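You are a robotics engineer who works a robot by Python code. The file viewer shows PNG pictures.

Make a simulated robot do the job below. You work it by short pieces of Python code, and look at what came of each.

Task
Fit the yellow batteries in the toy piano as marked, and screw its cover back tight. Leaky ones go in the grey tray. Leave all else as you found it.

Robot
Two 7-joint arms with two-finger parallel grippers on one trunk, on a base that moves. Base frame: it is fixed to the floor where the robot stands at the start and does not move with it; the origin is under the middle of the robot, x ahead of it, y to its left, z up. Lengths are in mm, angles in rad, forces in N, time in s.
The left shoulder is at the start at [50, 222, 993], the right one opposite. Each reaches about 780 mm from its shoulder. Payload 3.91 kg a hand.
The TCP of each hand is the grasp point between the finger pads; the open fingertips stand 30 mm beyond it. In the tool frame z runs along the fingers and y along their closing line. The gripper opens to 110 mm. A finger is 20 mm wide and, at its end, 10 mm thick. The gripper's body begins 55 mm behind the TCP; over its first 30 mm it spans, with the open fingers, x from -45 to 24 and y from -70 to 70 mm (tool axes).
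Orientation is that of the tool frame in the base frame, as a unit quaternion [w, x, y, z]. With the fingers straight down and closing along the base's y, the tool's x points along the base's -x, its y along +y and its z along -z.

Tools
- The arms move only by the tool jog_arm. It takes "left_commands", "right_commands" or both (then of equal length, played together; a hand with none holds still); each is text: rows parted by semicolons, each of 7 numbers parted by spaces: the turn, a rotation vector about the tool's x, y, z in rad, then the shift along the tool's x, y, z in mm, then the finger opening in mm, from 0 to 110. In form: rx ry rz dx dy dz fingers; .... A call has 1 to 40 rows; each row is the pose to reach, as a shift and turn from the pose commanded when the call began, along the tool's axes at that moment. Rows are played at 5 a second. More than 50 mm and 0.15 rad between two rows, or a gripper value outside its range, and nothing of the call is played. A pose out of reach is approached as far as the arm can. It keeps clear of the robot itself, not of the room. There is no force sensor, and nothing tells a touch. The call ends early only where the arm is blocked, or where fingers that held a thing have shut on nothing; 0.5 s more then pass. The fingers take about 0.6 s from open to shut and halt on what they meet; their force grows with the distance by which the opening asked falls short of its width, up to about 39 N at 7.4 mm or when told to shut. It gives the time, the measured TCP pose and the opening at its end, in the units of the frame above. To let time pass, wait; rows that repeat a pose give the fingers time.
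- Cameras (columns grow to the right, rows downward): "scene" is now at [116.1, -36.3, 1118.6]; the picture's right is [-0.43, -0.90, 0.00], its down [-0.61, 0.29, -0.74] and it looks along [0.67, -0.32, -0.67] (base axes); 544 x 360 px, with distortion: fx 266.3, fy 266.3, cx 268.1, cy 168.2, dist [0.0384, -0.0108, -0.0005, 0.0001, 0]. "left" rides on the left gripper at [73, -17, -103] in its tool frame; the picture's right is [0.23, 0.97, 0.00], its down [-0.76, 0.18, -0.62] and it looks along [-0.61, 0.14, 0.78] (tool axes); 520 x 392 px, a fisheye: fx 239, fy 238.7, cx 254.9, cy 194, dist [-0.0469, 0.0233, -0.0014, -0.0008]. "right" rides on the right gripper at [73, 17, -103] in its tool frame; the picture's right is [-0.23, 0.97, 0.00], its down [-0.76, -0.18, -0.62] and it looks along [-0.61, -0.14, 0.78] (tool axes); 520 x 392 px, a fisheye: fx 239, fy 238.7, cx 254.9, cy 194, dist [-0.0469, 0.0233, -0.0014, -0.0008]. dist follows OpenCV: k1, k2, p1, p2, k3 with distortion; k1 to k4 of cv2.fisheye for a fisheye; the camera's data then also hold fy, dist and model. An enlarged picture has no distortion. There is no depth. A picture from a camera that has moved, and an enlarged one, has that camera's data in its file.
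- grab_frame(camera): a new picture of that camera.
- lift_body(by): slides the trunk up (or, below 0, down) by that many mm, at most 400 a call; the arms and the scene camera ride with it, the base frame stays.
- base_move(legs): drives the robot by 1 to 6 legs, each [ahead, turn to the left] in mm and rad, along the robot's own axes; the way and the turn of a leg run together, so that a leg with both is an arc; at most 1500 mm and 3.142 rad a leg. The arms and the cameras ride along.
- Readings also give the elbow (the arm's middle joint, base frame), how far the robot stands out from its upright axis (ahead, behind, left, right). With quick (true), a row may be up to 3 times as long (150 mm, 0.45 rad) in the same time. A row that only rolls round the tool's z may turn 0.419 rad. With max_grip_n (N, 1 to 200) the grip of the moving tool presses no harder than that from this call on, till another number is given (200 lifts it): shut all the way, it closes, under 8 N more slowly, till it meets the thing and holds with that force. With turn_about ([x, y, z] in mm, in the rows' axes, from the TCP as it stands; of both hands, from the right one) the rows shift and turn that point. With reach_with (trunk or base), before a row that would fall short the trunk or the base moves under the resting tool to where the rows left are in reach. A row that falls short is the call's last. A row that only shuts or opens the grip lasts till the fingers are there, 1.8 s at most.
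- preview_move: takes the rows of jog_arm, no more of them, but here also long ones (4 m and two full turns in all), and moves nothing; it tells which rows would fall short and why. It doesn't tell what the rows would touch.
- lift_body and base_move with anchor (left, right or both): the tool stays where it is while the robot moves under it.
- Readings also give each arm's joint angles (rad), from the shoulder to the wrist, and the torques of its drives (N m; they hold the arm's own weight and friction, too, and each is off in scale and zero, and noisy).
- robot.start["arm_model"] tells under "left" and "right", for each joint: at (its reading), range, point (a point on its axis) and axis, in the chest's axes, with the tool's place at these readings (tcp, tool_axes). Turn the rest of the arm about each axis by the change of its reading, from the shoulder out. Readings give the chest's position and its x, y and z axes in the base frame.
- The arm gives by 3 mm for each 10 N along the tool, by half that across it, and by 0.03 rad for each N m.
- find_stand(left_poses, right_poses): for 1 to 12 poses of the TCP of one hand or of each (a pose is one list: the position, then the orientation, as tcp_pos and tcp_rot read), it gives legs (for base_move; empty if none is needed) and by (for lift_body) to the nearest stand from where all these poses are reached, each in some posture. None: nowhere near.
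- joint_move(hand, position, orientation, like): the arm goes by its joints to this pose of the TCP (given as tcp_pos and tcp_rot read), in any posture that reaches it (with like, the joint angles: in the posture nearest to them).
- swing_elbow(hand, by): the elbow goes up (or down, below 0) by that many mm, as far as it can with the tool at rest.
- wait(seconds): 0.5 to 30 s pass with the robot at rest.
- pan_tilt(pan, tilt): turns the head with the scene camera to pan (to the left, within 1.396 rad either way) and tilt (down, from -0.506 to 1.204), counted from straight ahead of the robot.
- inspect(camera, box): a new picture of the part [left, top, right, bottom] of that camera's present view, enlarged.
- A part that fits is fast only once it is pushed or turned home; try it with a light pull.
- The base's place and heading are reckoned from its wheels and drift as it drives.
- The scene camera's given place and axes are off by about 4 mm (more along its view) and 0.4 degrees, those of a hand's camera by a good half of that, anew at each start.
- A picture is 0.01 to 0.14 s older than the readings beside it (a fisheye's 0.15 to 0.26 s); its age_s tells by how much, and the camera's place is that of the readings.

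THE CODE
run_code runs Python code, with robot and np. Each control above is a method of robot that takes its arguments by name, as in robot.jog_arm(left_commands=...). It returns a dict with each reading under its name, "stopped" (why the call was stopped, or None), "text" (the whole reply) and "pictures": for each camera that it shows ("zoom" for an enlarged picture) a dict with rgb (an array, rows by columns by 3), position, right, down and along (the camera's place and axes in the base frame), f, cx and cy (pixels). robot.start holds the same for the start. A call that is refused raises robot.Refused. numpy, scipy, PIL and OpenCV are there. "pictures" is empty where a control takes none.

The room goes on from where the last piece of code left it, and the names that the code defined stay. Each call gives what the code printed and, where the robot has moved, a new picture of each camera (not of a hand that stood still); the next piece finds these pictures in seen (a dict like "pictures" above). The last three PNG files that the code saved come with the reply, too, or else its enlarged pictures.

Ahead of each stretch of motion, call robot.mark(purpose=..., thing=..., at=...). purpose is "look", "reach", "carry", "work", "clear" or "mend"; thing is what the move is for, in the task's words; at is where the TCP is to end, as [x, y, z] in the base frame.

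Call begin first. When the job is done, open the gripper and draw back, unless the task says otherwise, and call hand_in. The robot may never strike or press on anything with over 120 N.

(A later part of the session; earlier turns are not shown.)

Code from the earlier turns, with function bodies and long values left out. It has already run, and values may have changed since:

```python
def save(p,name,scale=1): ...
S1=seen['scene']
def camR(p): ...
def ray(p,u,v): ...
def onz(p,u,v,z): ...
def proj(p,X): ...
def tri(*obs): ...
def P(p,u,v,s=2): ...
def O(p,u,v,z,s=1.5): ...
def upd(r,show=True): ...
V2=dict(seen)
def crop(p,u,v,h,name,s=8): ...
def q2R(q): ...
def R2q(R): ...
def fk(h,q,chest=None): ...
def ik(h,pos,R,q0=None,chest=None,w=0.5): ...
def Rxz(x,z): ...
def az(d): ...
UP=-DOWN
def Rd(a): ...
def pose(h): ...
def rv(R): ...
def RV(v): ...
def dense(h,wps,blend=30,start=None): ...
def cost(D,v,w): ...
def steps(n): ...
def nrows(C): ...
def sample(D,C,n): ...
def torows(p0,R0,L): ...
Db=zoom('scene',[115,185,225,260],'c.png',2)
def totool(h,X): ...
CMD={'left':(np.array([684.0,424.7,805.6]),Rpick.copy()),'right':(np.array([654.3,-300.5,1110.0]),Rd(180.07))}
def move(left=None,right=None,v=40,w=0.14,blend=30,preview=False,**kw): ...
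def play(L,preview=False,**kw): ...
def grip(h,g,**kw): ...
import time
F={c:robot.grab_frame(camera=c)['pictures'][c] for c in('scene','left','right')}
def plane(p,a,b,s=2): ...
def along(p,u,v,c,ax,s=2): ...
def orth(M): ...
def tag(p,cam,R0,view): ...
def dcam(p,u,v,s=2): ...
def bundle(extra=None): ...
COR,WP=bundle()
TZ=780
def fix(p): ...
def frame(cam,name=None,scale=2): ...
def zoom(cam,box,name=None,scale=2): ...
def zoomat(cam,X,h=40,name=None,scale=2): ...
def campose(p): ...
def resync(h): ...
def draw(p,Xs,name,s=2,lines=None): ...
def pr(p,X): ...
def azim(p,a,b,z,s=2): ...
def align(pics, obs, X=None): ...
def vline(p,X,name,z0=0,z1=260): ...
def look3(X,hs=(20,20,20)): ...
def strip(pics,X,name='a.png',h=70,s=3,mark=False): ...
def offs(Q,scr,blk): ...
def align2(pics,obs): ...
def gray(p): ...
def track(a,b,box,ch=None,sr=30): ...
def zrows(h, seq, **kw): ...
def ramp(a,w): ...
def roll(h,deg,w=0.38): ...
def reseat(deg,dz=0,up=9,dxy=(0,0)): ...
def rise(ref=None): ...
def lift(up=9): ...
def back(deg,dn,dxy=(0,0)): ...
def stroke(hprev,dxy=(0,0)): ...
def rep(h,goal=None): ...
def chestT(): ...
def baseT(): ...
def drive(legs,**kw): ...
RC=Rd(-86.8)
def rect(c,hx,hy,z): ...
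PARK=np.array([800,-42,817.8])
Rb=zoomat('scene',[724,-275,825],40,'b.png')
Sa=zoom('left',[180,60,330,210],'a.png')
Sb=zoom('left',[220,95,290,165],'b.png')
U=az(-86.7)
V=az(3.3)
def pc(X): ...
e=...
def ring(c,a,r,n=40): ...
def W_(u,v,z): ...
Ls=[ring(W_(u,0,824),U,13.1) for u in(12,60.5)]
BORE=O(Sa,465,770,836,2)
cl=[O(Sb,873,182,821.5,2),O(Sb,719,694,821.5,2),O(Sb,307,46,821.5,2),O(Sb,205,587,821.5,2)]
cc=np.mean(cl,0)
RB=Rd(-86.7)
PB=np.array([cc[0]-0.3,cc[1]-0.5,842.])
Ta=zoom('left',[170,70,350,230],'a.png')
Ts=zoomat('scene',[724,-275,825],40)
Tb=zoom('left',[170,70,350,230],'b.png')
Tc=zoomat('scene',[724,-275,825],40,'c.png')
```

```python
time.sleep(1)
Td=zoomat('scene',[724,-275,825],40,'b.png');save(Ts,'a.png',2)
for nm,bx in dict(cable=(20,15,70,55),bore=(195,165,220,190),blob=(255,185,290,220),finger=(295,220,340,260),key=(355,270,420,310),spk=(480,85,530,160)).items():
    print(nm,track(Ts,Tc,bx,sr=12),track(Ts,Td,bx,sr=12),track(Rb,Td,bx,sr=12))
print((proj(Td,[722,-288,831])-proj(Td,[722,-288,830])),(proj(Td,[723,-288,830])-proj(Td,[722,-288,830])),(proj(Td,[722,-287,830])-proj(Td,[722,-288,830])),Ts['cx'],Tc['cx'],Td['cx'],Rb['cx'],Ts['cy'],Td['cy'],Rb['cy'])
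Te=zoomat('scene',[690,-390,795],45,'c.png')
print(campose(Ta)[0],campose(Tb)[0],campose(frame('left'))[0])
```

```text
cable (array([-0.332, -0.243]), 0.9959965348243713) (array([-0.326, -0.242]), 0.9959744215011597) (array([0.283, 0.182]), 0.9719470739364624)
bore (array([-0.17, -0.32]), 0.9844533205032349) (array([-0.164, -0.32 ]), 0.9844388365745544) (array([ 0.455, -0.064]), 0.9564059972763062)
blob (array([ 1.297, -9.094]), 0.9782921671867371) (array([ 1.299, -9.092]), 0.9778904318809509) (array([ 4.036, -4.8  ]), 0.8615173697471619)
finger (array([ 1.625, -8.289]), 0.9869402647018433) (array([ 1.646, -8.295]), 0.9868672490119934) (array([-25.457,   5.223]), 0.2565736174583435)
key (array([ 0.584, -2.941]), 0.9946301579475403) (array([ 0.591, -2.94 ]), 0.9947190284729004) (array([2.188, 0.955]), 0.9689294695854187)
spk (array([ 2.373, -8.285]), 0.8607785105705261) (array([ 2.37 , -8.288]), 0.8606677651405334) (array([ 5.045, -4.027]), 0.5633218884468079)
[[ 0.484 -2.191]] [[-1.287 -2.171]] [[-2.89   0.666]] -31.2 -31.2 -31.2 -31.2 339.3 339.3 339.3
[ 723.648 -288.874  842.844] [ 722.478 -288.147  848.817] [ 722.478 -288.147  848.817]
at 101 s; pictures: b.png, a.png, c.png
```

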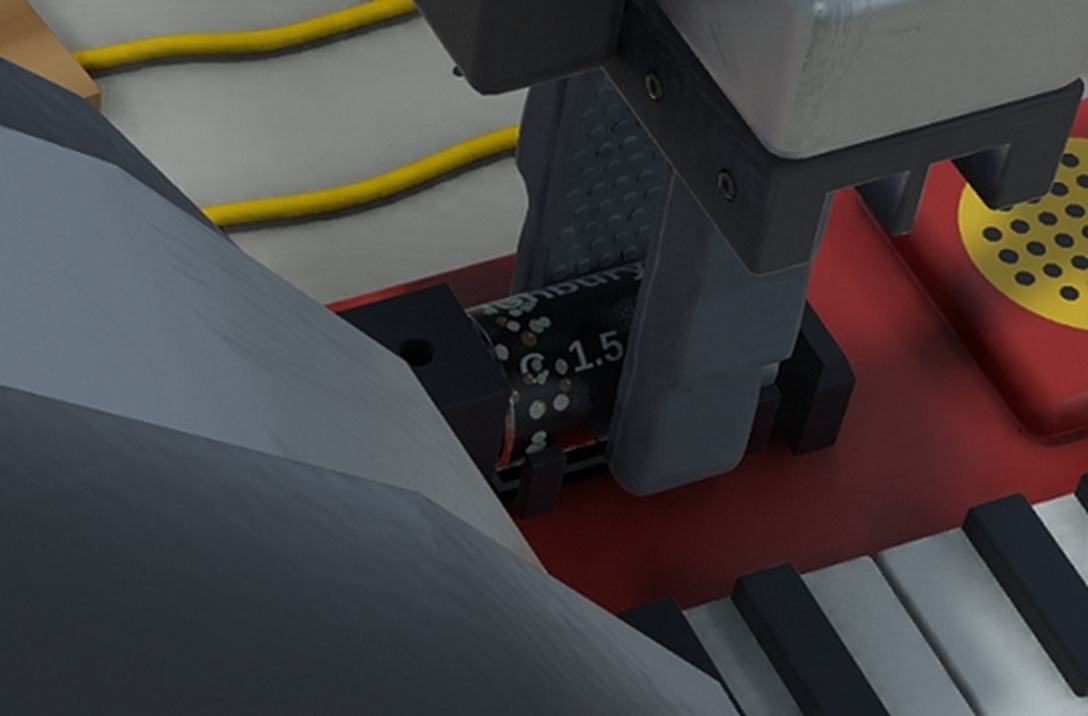

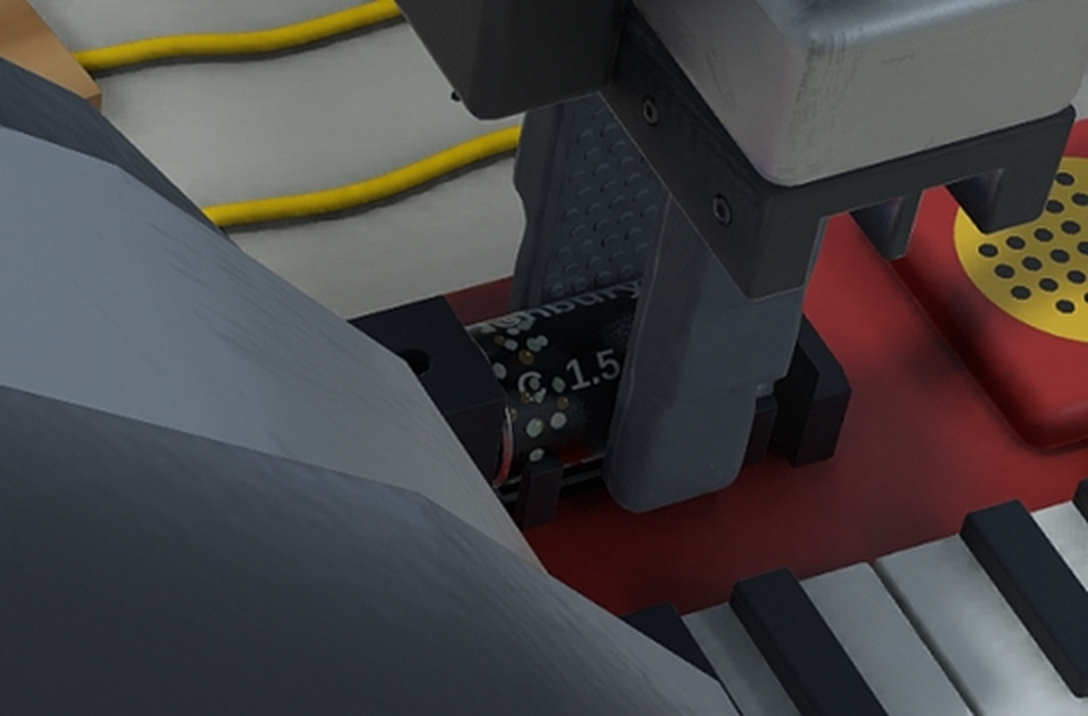

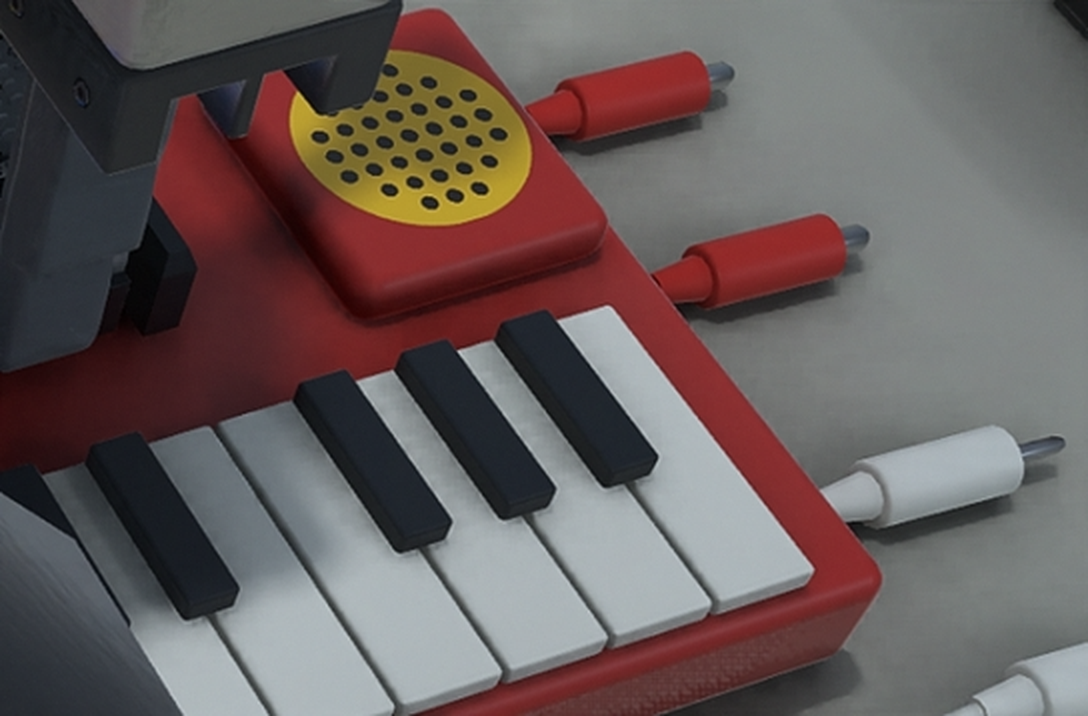

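```python
move(left=[(PB+[0,0,11],RB)],v=4)
Tb2=zoom('left',[170,70,350,230],'b.png');Tc2=zoomat('scene',[724,-275,825],40,'c.png')
```

```text
rows 1 t 102.1 stopped None
left [ 722.6 -287.7  850.9] z [-0.001 -0.001 -1.   ] xaz -86.9 g 24.2 
  q [0.845, 1.667, -1.22, 2.094, -1.705, 1.215, 0.492] tau [7.99, 7.43, 7.27, 1.01, -0.13, -0.13, -0.17] elb [818.0, -35.2, 1142.2] chest [298.8, -1.0, 1132.1]
  err [ 0.447  0.646 -2.1  ] [-0.001  0.001 -0.004]
at 102 s; pictures: scene, left, b.png, c.png
```

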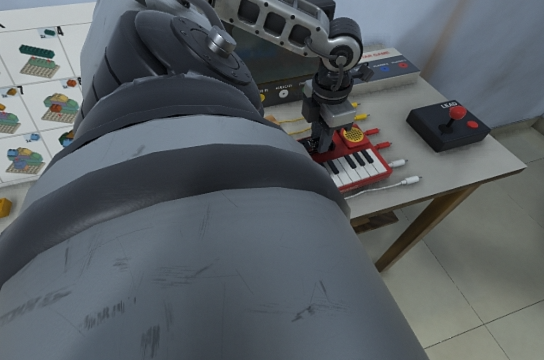

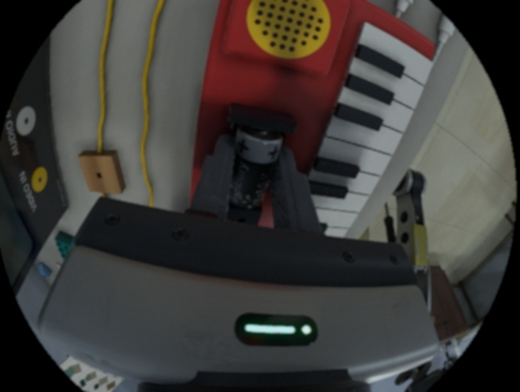

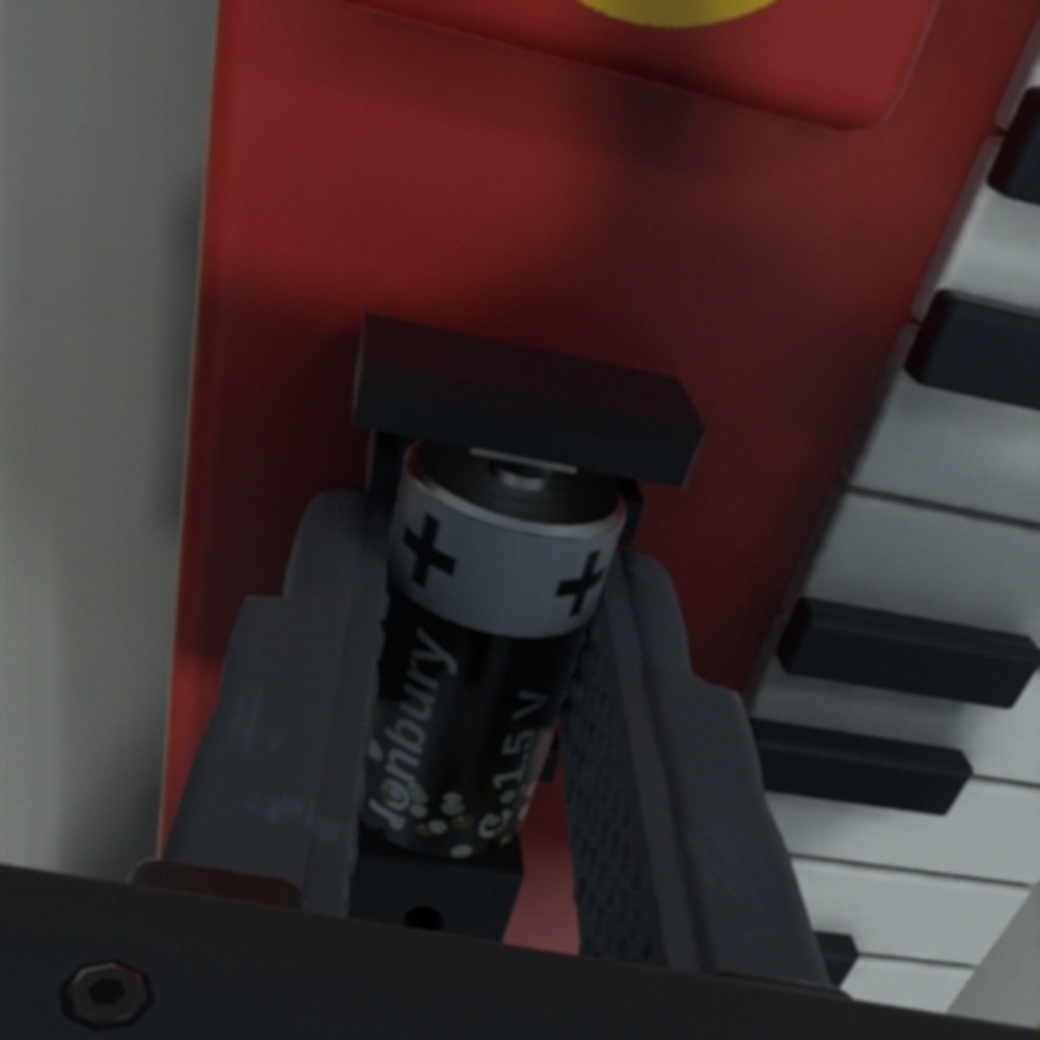

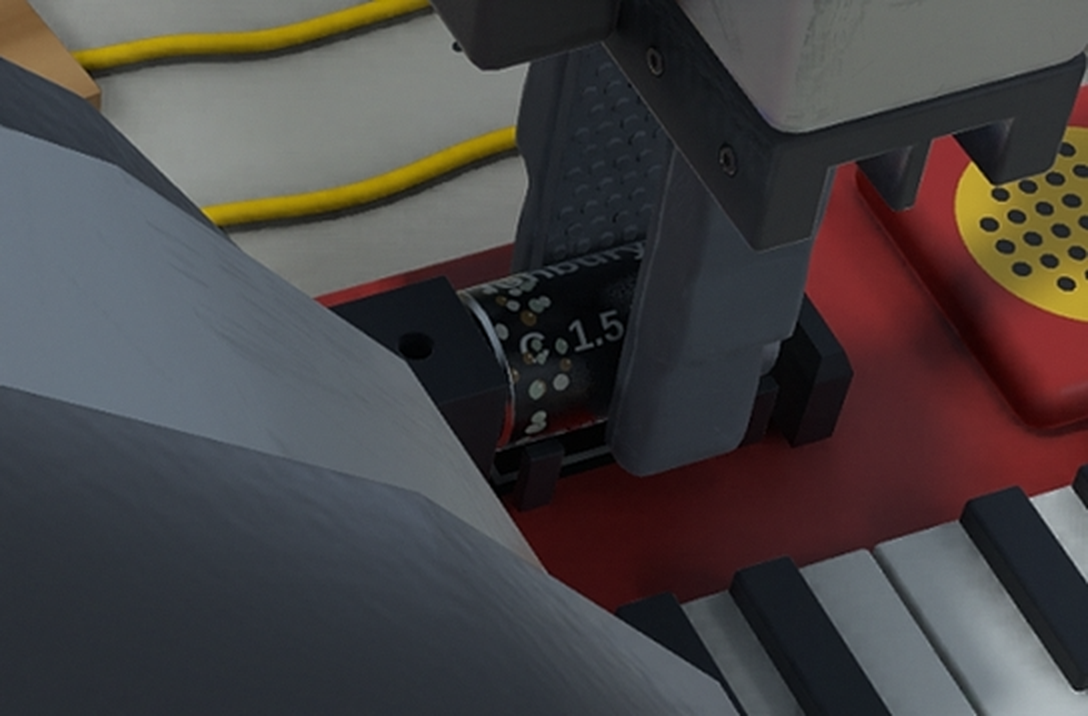

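```python
move(left=[(PB+[0,0,17],RB)],v=2)
Tb2=zoom('left',[170,70,350,230],'b.png');Tc2=zoomat('scene',[724,-275,825],40,'c.png')
```

```text
rows 5 t 103.6 stopped None
left [ 722.4 -287.3  860.3] z [ 0.002 -0.004 -1.   ] xaz -86.9 g 24.2 
  q [0.853, 1.679, -1.204, 2.105, -1.691, 1.232, 0.49] tau [6.39, 5.65, 5.81, 0.31, 0.14, 0.06, -0.24] elb [818.6, -32.4, 1145.4] chest [298.6, -0.9, 1132.1]
  err [0.247 1.046 1.3  ] [-0.004 -0.002 -0.004]
at 104 s; pictures: scene, left, b.png, c.png
```

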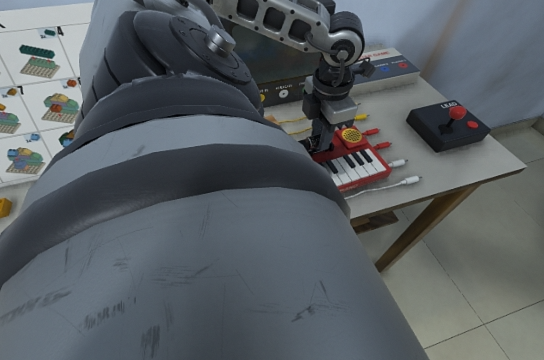

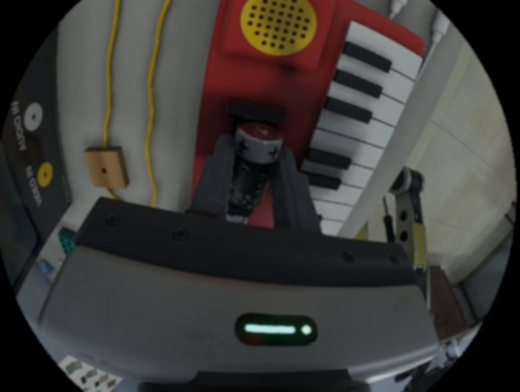

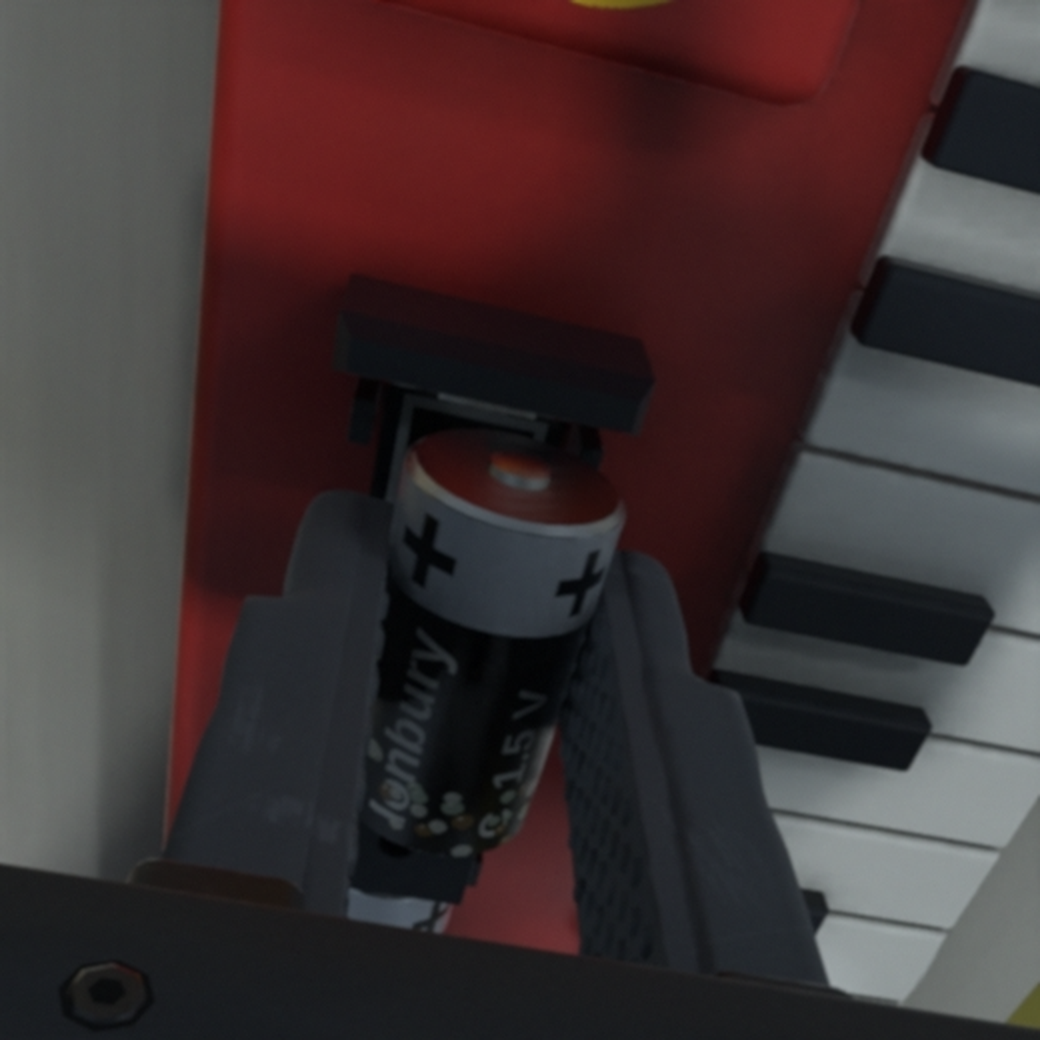

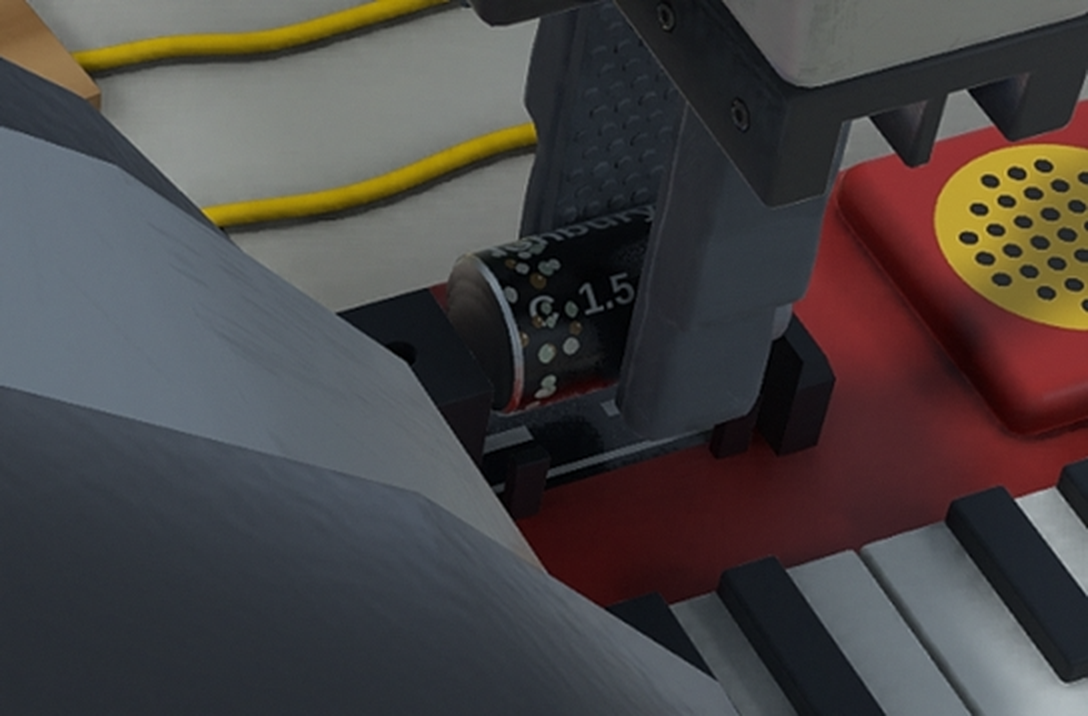

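```python
s=V2['scene']
def card(b0,b1,t0,t1):
    B0=onz(s,*b0,TZ);B1=onz(s,*b1,TZ);e=(B1-B0)/np.linalg.norm(B1-B0);out=[B0,B1]
    for B,t in((B1,t1),(B0,t0)):
        o,d=ray(s,*t);out.append(o+d*((B-o)@e)/(d@e))
    return np.array(out)
CARD1=card((198,183.6),(349.2,236.8),(218.4,73.2),(389.2,102.4));print(CARD1)
CARD2=card((114,179.6),(38.8,138.8),(131,71),(47,49));print(CARD2,onz(s,167,149.6,TZ))
tag(S1,'scene',camR(S1),'S1');fix(S1);tag(Z1_1,'scene',camR(Z1_1),'S1');fix(Z1_1)
print('grey',[O(Z1_1,*q,zz) for q,zz in [((385,200),TZ),((580,225),TZ),((380,130),TZ+25),((500,70),TZ+25)]],tri(P(Z1_1,380,133,1.5),(s,190,134)))
print('bat1',O(Z1_1,218,331,TZ+17),'bat2',O(Z1_1,387,355,TZ+17))
print('card1 base',onz(fix(tag(F['right'],'right',camR(F['right']),'Fr') or F['right']),421,126,TZ),onz(F['right'],345,133,TZ),'wall',onz(s,400,176,TZ))
g=np.array([715,-240,925.])
robot.mark(purpose='carry',thing='leaky battery',at=[1070,600,830])
move(left=[(PB+[0,0,55],RB),(g,RB)],v=25,blend=20)
Ua=zoom('left',[200,0,350,120],'a.png');Ub=zoomat('scene',[724,-275,825],30,'b.png')
```

```text
[[ 847.253  463.685  780.   ]
 [ 845.783   41.483  780.   ]
 [1099.669   40.599 1001.438]
 [ 999.72   463.154 1042.5  ]]
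[[ 758.965  687.978  780.   ]
 [ 804.587 1104.568  780.   ]
 [ 950.344 1088.605 1041.769]
 [ 906.521  671.819 1044.059]] [944.04  664.315 780.   ]
grey [array([1032.013,  633.784,  780.   ]), array([1039.249,  550.7  ,  780.   ]), array([1037.406,  637.089,  805.   ]), array([1128.869,  635.683,  805.   ])] (array([1022.505,  626.887,  808.769]), [0.65, 0.65])
bat1 [847.388 583.603 797.   ] bat2 [853.352 521.339 797.   ]
card1 base [1031.278   39.899  780.   ] [845.073  40.805 780.   ] wall [1129.912  -43.26   780.   ]
rows 5 t 105.1 stopped None
left [ 716.1 -240.9  925.9] z [ 0.002 -0.004 -1.   ] xaz -86.9 g 24.2 
  q [1.004, 1.906, -1.189, 2.3, -1.543, 1.332, 0.456] tau [3.57, 4.34, 5.24, 0.55, 0.07, 0.08, -0.19] elb [807.9, 25.9, 1180.6] chest [298.6, -0.9, 1132.5]
  err [ 1.1 -0.9  0.9] [-0.004 -0.002 -0.004]
at 105 s; pictures: scene, left, a.png, b.png
```

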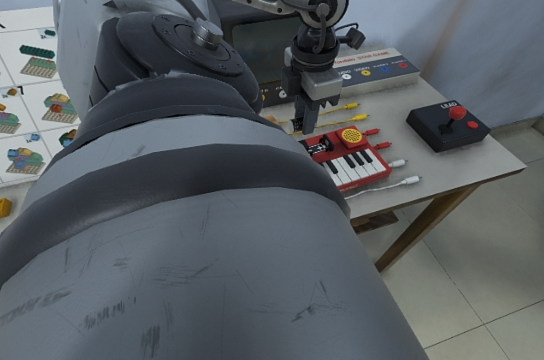

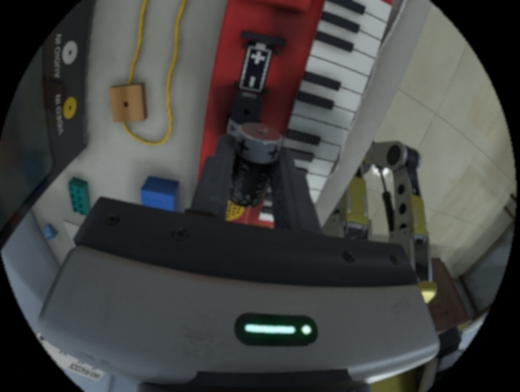

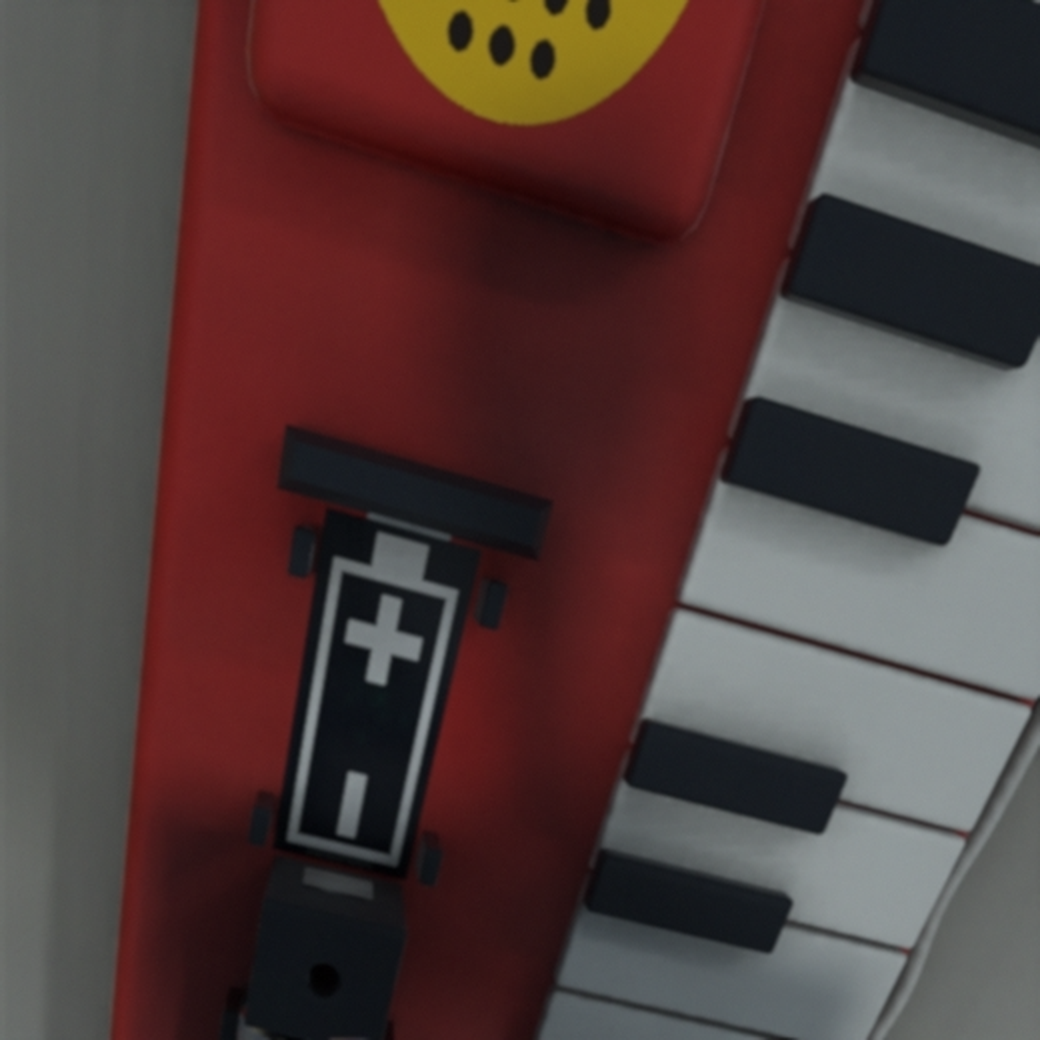

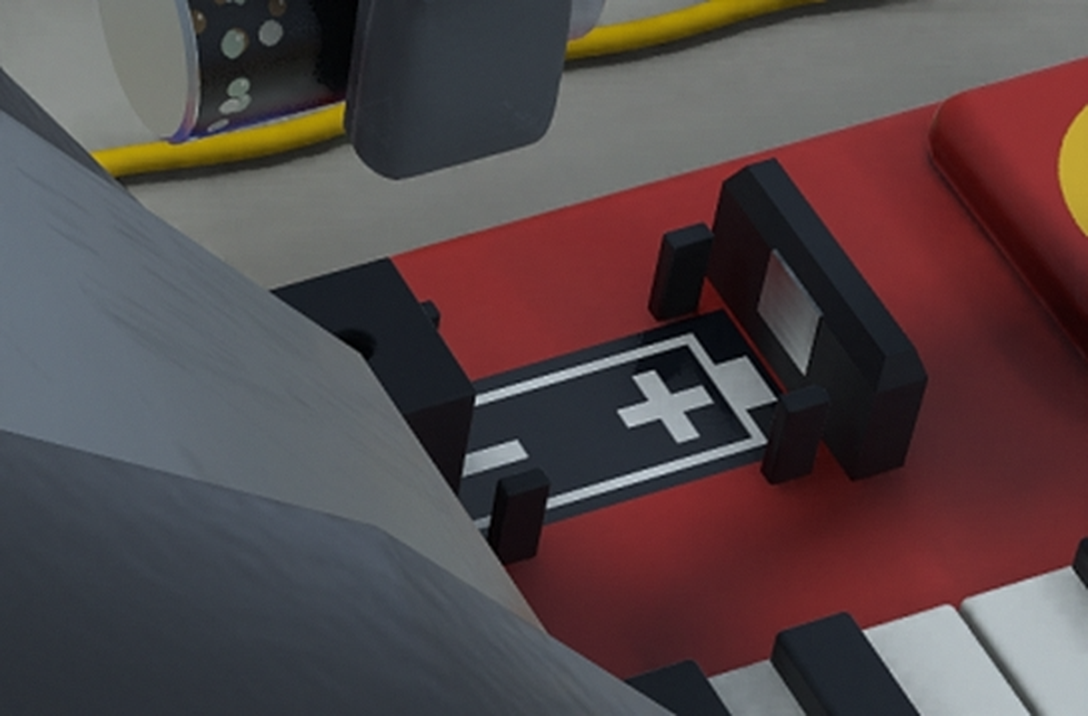

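```python
robot.mark(purpose='carry',thing='leaky battery',at=[1065,600,815])
drive([[-480,0]])
```

```text
t 108.2 stopped: None
left [701.1, 239.8, 926.0] [0.0, 0.728, -0.685, 0.001] g 24.2 q [1.004, 1.906, -1.187, 2.3, -1.543, 1.333, 0.456] tau [3.38, 5.49, 5.2, 0.11, 0.12, -0.09, -0.15] elb [790.2, 506.5, 1181.5]
right [41.1, 73.9, 1078.6] [-0.002, 0.684, 0.729, 0.001] g 29.2 q [-0.742, 2.208, 0.988, 1.897, -1.096, 1.552, -2.36] tau [10.99, 4.11, 5.85, -1.43, -0.02, -0.04, 0.03] elb [-163.5, 276.4, 1263.2]
base [282.5, 477.8, -1.541] chest [283.1, 478.6, 1132.6] out [445.0, 293.0, 572.0, 524.0]
left meas-cmd [ 0.124 -2.225  0.827] [ 0.526 -0.901  2.174] [-0.001 -0.001 -0.003]
right meas-cmd [ 0.171 -1.074 -0.175] [-0.209 -0.003  0.042] [-0.001 -0.001 -0.001]
at 108 s; pictures: scene, right, left
```

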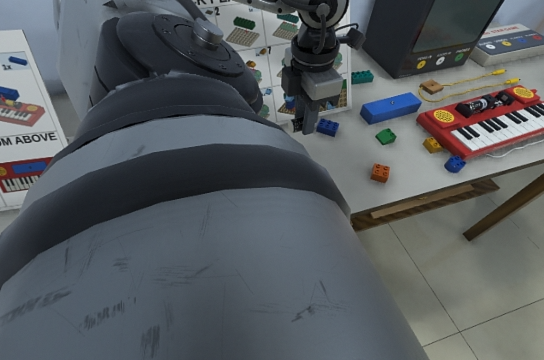

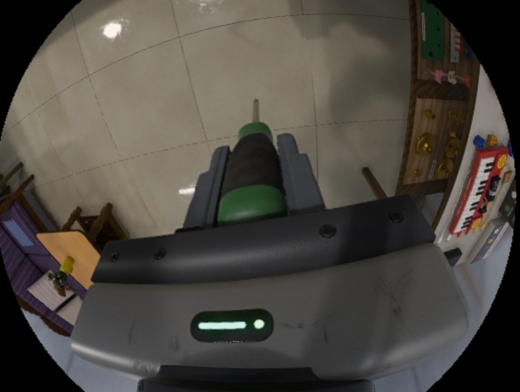

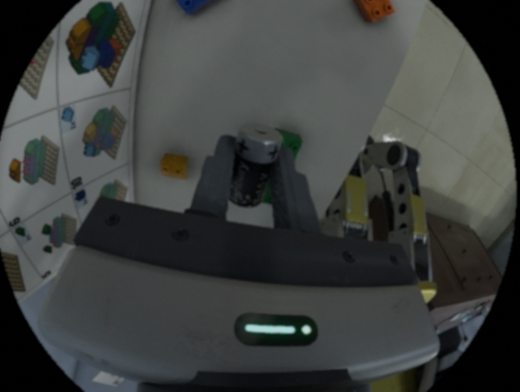

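```python
Va=zoom('scene',[345,115,435,190],'a.png');Vb=zoom('left',[110,100,330,230],'b.png');Vc=zoom('scene',[0,20,110,220],'c.png')
```

```text
at 108 s; pictures: a.png, b.png, c.png
```

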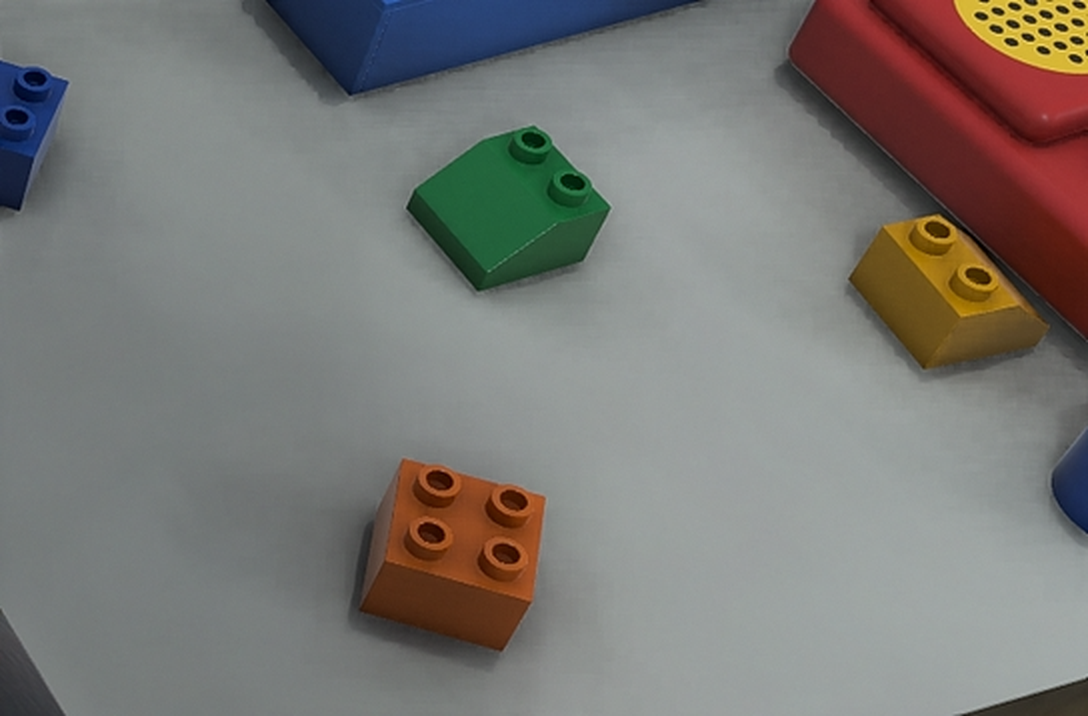

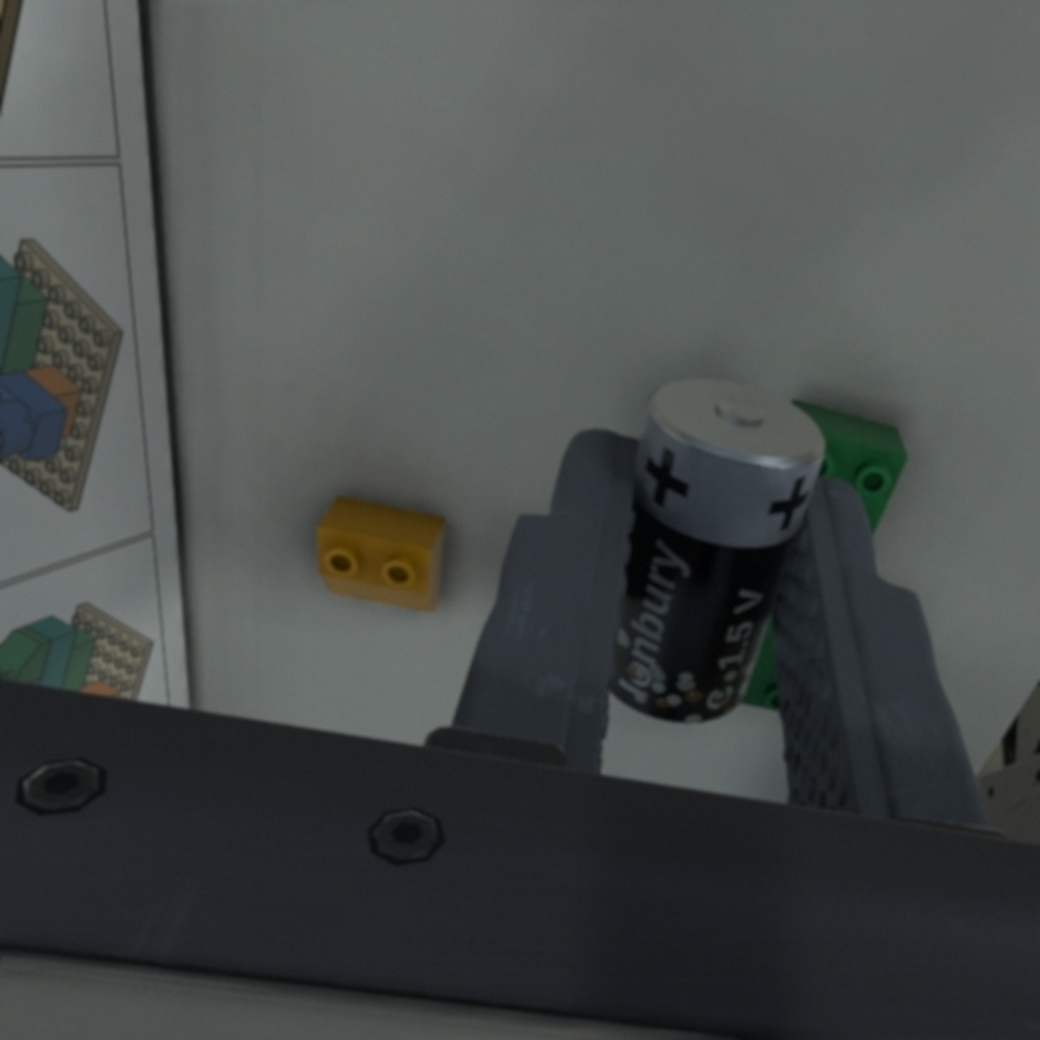

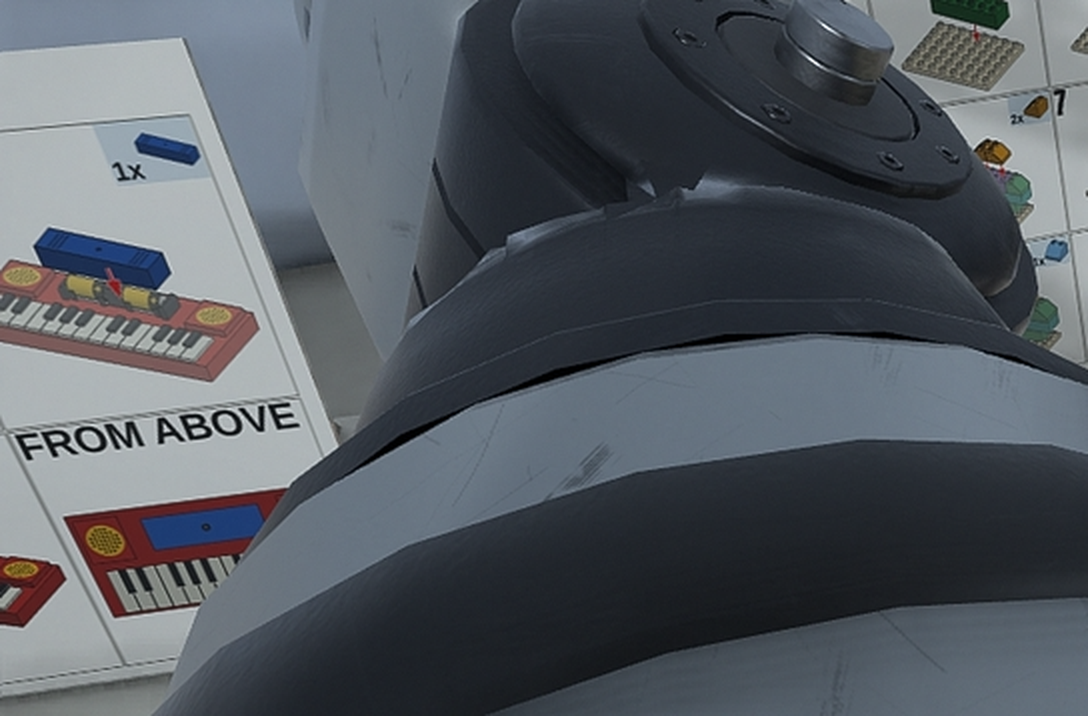

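```python
def fit2d(A,B):
    A=np.array(A)[:,:2];B=np.array(B)[:,:2];a=A-A.mean(0);b=B-B.mean(0)
    th=np.arctan2((a[:,0]*b[:,1]-a[:,1]*b[:,0]).sum(),(a*b).sum());R=RV([0,0,th]);t=np.r_[B.mean(0),0]-R@np.r_[A.mean(0),0]
    print('rot deg %.2f'%np.degrees(th),'res',np.round(np.linalg.norm((A@R[:2,:2].T+t[:2])-B,axis=1),1));return R,t
A=[WP['gst1'],WP['gst2'],WP['yst1'],WP['yst2'],WP['ost'],[644.8,265.7,799],O(Db,1046,191,804,2),O(Db,1012,236,804,2),CARD2[3]]
B=[O(Va,572,183,804,2),O(Va,532,141,804,2),O(Va,977,276,804,2),O(Va,936,231,804,2),O(Va,511,500,804,2),O(Vb,907,457,799,2),O(Vb,340,562,804,2),O(Vb,398,573,804,2),O(Vc,183,38,1044,2)]
print(np.array(B)-np.array(A))
OD=fit2d(A[:8],B[:8]);od=lambda X:OD[0]@np.array(X,float)+OD[1]
print('card1',od(CARD1[0]),od(CARD1[3]),'card2',od(CARD2[0]),od(CARD2[3]),'tray',od([1025,630,780]),od([1125,630,780]),'bat1',od([872,586,797]),'bat2',od([878,523,797]))
def Rt(a,tilt,taz=10): return RV(np.radians(tilt)*np.cross(az(taz),UP))@Rd(a)
print(Rt(0,20)[:,2])
for a in (0,-40,-160):
    print('az',a)
    wl=[([760,480,915],Rd((a-86)/2)),([860,560,900],Rt(a,8)),([1040,585,870],Rt(a,20)),([1055,590,812],Rt(a,20))]
    move(left=wl,preview=True)
    q=None
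    for w_ in wl:
        q,e,el=ik('left',np.array(w_[0],float),w_[1],q);print(q,round(e,1),el)
```

```text
[[ -2.272  -1.983   0.16 ]
 [ -2.388  -1.668   0.084]
 [ -0.746  -3.33    0.005]
 [ -1.301  -2.75   -0.203]
 [ -3.025  -3.427   0.844]
 [ -6.721  -3.713   0.   ]
 [ -7.023  -2.926   0.   ]
 [ -6.116  -2.675   0.   ]
 [-17.234 -10.871  -0.059]]
rot deg 0.77 res [0.7 0.8 0.5 0.4 0.4 1.  1.3 1. ]
card1 [838.818 462.843 780.   ] [ 991.279  464.365 1042.5  ] card2 [747.517 685.926 780.   ] [ 895.278  671.756 1044.059] tray [1014.31   631.536  780.   ] [1114.3    632.883  780.   ] bat1 [861.916 585.48  797.   ] bat2 [868.764 522.566 797.   ]
[ 0.337  0.059 -0.94 ]
az 0
19 rows; left hand would fall short: row 5, 6, 7, 8, 9, 10, 11, 12, 13, 14 (row 5: joint 2 at its end (1 is at the shoulder); short by 3.0 mm and 0.0 rad; another posture of the arm reaches the last pose; with reach_with the robot looks for a place from which the rows are in reach)
[-0.369  2.566 -1.674  2.365  1.09   0.482 -1.916] 0.1 [ 687.944  357.038 1356.091]
[-0.371  2.283 -1.872  1.995  1.245  0.632 -1.347] 0.0 [ 746.064  383.265 1302.704]
[-0.412  1.911 -1.85   1.262  1.203  0.669 -1.   ] 0.0 [ 794.351  417.004 1209.268]
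[-0.403  1.728 -1.81   1.067  1.171  0.618 -0.933] 0.0 [ 803.72   438.372 1159.711]
az -40
17 rows; left hand would fall short: row 6, 7, 8, 9, 10, 11, 12 (row 6: joint 2 at its end (1 is at the shoulder); short by 40.0 mm and 0.07 rad; another posture of the arm reaches the last pose; with reach_with the robot looks for a place from which the rows are in reach)
[-0.369  2.566 -1.674  2.365  1.09   0.481 -2.265] 0.1 [ 687.944  357.044 1356.093]
[-0.314  2.295 -1.888  1.995  1.201  0.595 -2.021] 0.0 [ 743.566  392.264 1308.625]
[-0.355  1.917 -1.876  1.262  1.165  0.65  -1.685] 0.0 [ 793.692  421.241 1212.571]
[-0.347  1.73  -1.849  1.067  1.15   0.609 -1.624] 0.0 [ 803.562  440.308 1161.131]
az -160
19 rows; left hand would fall short: row 6, 7, 8, 9, 10, 11, 12, 13 (row 6: joint 2 at its end (1 is at the shoulder); short by 34.0 mm and 0.087 rad; another posture of the arm reaches the last pose; with reach_with the robot looks for a place from which the rows are in reach)
[-0.14   2.566 -1.707  2.351  0.732  0.32  -3.002] 5.6 [ 686.211  410.576 1369.481]
[ 0.342  2.488 -1.989  1.995 -0.166  0.29  -3.002] 0.0 [ 699.525  524.791 1341.913]
[ 0.586  2.115 -2.115  1.262 -0.134  0.414 -3.002] 0.0 [ 767.286  529.502 1243.182]
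[ 0.897  1.972 -2.385  1.067 -0.156  0.411 -3.002] 0.0 [ 783.066  534.22  1185.951]
at 108 s; pictures: scene
```

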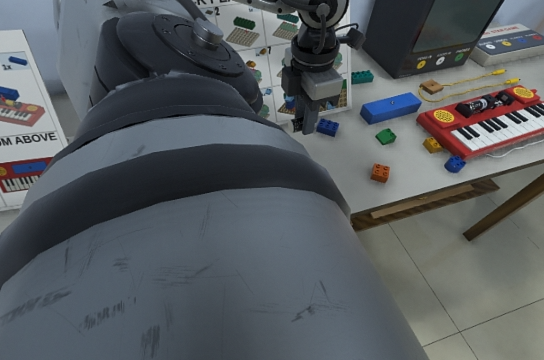

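```python
def virt(wl,turn):
    b=baseT()[0];R=RV([0,0,-turn]);return [(b+R@(np.array(w[0],float)-b),R@w[1],*w[2:]) for w in wl]
for turn in(0.45,0.6):
  for a in (0,-60):
    print('turn',turn,'az',a)
    wl=virt([([850,560,900],Rt(a,5)),([1040,585,870],Rt(a,20)),([1055,590,812],Rt(a,20)),([1040,585,880],Rt(a,20)),([869,523,900],Rd(5)),([869,523,815],Rd(5)),([862,585,900],Rd(-80)),([862,585,900],Rd(-175)),([862,585,815],Rd(-175))],turn)
    play({'left':[(w[0],w[1],0) for w in wl]},preview=True)
    q=None
    for w_ in wl:
        q,e,el=ik('left',np.array(w_[0],float),w_[1],q);print(q,round(e,1),baseT()[0]+RV([0,0,turn])@(el-baseT()[0]))
```

```text
turn 0.45 az 0
9 rows; every row is in reach
[ 1.017  2.148 -1.449  2.066 -1.558  1.094  1.043] 0.0 [ 676.626  766.471 1211.321]
[ 1.004  1.797 -1.472  1.351 -1.641  0.927  0.756] 0.0 [ 745.798  708.035 1159.69 ]
[ 0.94   1.664 -1.582  1.171 -1.546  0.762  0.7  ] 0.0 [ 764.099  680.955 1137.012]
[ 0.978  1.811 -1.426  1.361 -1.634  0.948  0.75 ] 0.0 [ 744.069  709.774 1163.82 ]
[ 0.977  1.994 -1.345  1.919 -1.452  1.19   1.106] 0.0 [ 711.418  741.123 1194.785]
[ 0.896  1.858 -1.524  1.833 -1.54   0.942  1.147] 0.0 [ 737.422  716.65  1174.058]
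[ 1.036  2.155 -1.481  1.936 -1.417  1.133 -0.546] 0.0 [ 674.153  768.999 1209.313]
[ 1.111  2.152 -1.514  1.937 -1.448  1.175 -2.198] 0.0 [ 672.282  773.578 1198.774]
[ 1.076  2.007 -1.748  1.851 -1.53   0.912 -2.153] 0.0 [ 704.58   751.549 1180.701]
turn 0.45 az -60
9 rows; every row is in reach
[ 1.022  2.148 -1.451  2.066 -1.559  1.097 -0.004] 0.0 [ 676.534  766.769 1210.65 ]
[ 1.009  1.797 -1.475  1.351 -1.642  0.928 -0.291] 0.0 [ 745.751  708.144 1159.428]
[ 0.944  1.664 -1.586  1.171 -1.547  0.763 -0.347] 0.0 [ 764.074  681.004 1136.918]
[ 0.983  1.811 -1.429  1.361 -1.635  0.95  -0.297] 0.0 [ 744.025  709.885 1163.544]
[ 0.942  1.998 -1.324  1.918 -1.441  1.175  1.104] 0.0 [ 711.803  739.511 1198.636]
[ 0.862  1.859 -1.499  1.833 -1.532  0.931  1.146] 0.0 [ 738.146  715.163 1176.302]
[ 1.012  2.156 -1.471  1.936 -1.407  1.12  -0.548] 0.0 [ 674.761  767.412 1212.658]
[ 1.092  2.153 -1.505  1.937 -1.44   1.164 -2.199] 0.0 [ 672.751  772.467 1201.477]
[ 1.055  2.005 -1.737  1.851 -1.523  0.903 -2.154] 0.0 [ 705.429  750.304 1182.625]
turn 0.6 az 0
9 rows; every row is in reach
[ 0.974  1.899 -1.277  2.02  -1.611  1.217  1.111] 0.0 [ 687.728  788.753 1181.108]
[ 0.984  1.562 -1.27   1.291 -1.787  1.073  0.769] 0.0 [ 744.153  727.719 1125.465]
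[ 0.902  1.445 -1.319  1.105 -1.743  0.925  0.713] 0.0 [ 755.746  704.12  1101.524]
[ 0.982  1.571 -1.239  1.301 -1.789  1.102  0.763] 0.0 [ 742.984  729.655 1127.621]
[ 0.998  1.731 -1.215  1.857 -1.546  1.345  1.167] 0.0 [ 718.889  761.219 1154.092]
[ 0.881  1.633 -1.35   1.773 -1.629  1.105  1.185] 0.0 [ 734.26   742.648 1135.354]
[ 0.986  1.918 -1.306  1.899 -1.479  1.237 -0.464] 0.0 [ 683.473  792.125 1182.756]
[ 1.018  1.915 -1.327  1.899 -1.488  1.248 -2.121] 0.0 [ 683.086  793.094 1179.842]
[ 0.924  1.793 -1.497  1.814 -1.569  0.996 -2.089] 0.0 [ 708.025  772.479 1161.627]
turn 0.6 az -60
9 rows; every row is in reach
[ 0.965  1.9   -1.271  2.02  -1.609  1.214  0.064] 0.0 [ 687.834  788.48  1181.907]
[ 0.977  1.561 -1.262  1.291 -1.787  1.073 -0.278] 0.0 [ 744.157  727.712 1125.438]
[ 0.895  1.445 -1.311  1.105 -1.744  0.926 -0.335] 0.0 [ 755.69   704.18  1101.307]
[ 0.975  1.571 -1.231  1.301 -1.789  1.102 -0.284] 0.0 [ 742.991  729.643 1127.614]
[ 0.988  1.731 -1.206  1.857 -1.545  1.343  1.167] 0.0 [ 718.931  761.114 1154.58 ]
[ 0.871  1.633 -1.34   1.773 -1.628  1.105  1.185] 0.0 [ 734.306  742.581 1135.513]
[ 0.978  1.918 -1.3    1.899 -1.477  1.234 -0.464] 0.0 [ 683.577  791.851 1183.566]
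[ 1.01   1.916 -1.322  1.899 -1.486  1.245 -2.121] 0.0 [ 683.178  792.861 1180.563]
[ 0.917  1.793 -1.491  1.814 -1.568  0.994 -2.089] 0.0 [ 708.171  772.266 1162.025]
at 108 s; pictures: scene
```

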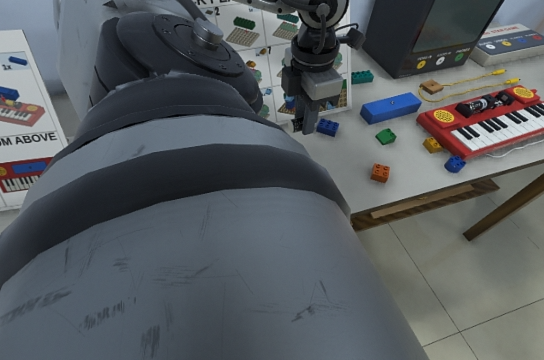

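```python
robot.mark(purpose='carry',thing='leaky battery',at=[1055,580,812])
drive([[0,0.42]])
wl=[([835,560,905],Rt(-155,6))]
move(left=wl,preview=True)
move(left=wl)
```

```text
t 110.0 stopped: None
left [760.7, 427.5, 926.3] [0.0, 0.853, -0.522, 0.001] g 24.2 q [1.004, 1.906, -1.185, 2.3, -1.541, 1.333, 0.456] tau [4.43, 4.51, 5.52, 0.15, 0.07, 0.07, -0.07] elb [737.3, 706.6, 1181.5]
right [221.7, 10.4, 1078.8] [-0.003, 0.52, 0.854, 0.001] g 29.2 q [-0.74, 2.208, 0.986, 1.897, -1.096, 1.552, -2.361] tau [11.37, 4.09, 5.79, -1.53, 0.05, 0.01, 0.0] elb [-44.3, 116.0, 1267.3]
base [280.5, 477.4, -1.127] chest [283.0, 478.4, 1132.6] out [446.0, 293.0, 572.0, 524.0]
left meas-cmd [-0.499 -0.048  0.134] [0.471 0.025 0.019] [ 0.    -0.001 -0.001]
right meas-cmd [-0.576 -0.928  0.188] [-0.872  0.298 -0.635] [0.001 0.    0.001]
13 rows; every row is in reach
rows 13 t 113.0 stopped None
left [835.4 561.3 904.8] z [ 0.102  0.019 -0.995] xaz -154.9 g 24.2 
  q [1.009, 2.251, -1.489, 2.143, -1.573, 1.045, -1.642] tau [0.45, 5.89, 5.13, 0.08, -0.1, -0.14, -0.07] elb [664.2, 763.0, 1226.8] chest [283.2, 478.5, 1132.9]
  err [ 0.4  1.3 -0.2] [ 0.     0.001 -0.   ]
at 113 s; pictures: scene, right, left
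```

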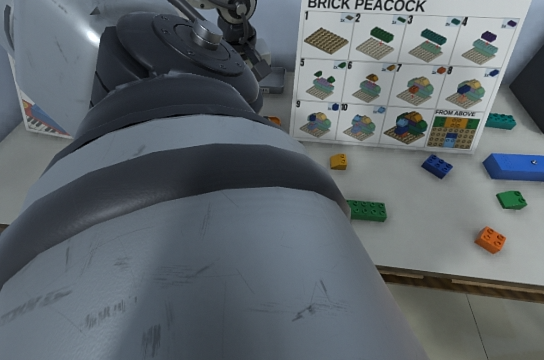

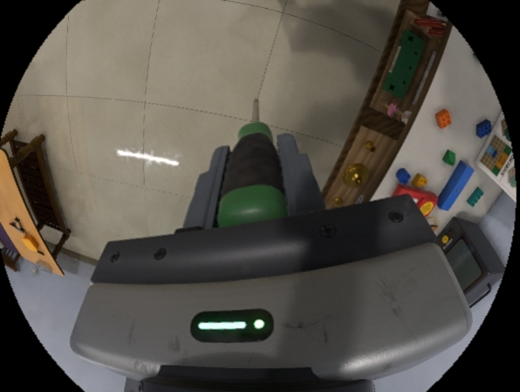

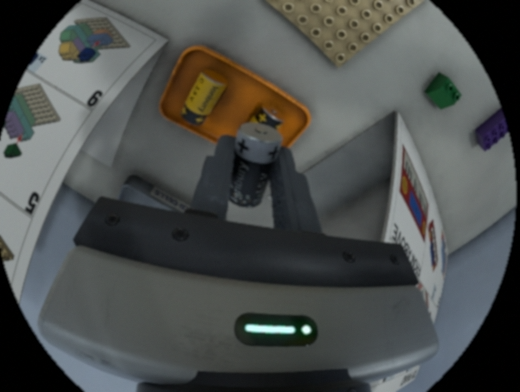

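```python
Wm=frame('left')
Wa=zoom('left',[60,100,230,230],'a.png');Wb=zoom('scene',[235,45,325,150],'b.png');Wc=zoom('left',[150,30,330,170],'c.png')
print('card1 corner',onz(Wm,168.5,41,TZ),'card2 corner',onz(Wm,396,110,TZ))
```

```text
card1 corner [836.346 456.628 780.   ] card2 corner [741.433 678.579 780.   ]
at 113 s; pictures: a.png, b.png, c.png
```

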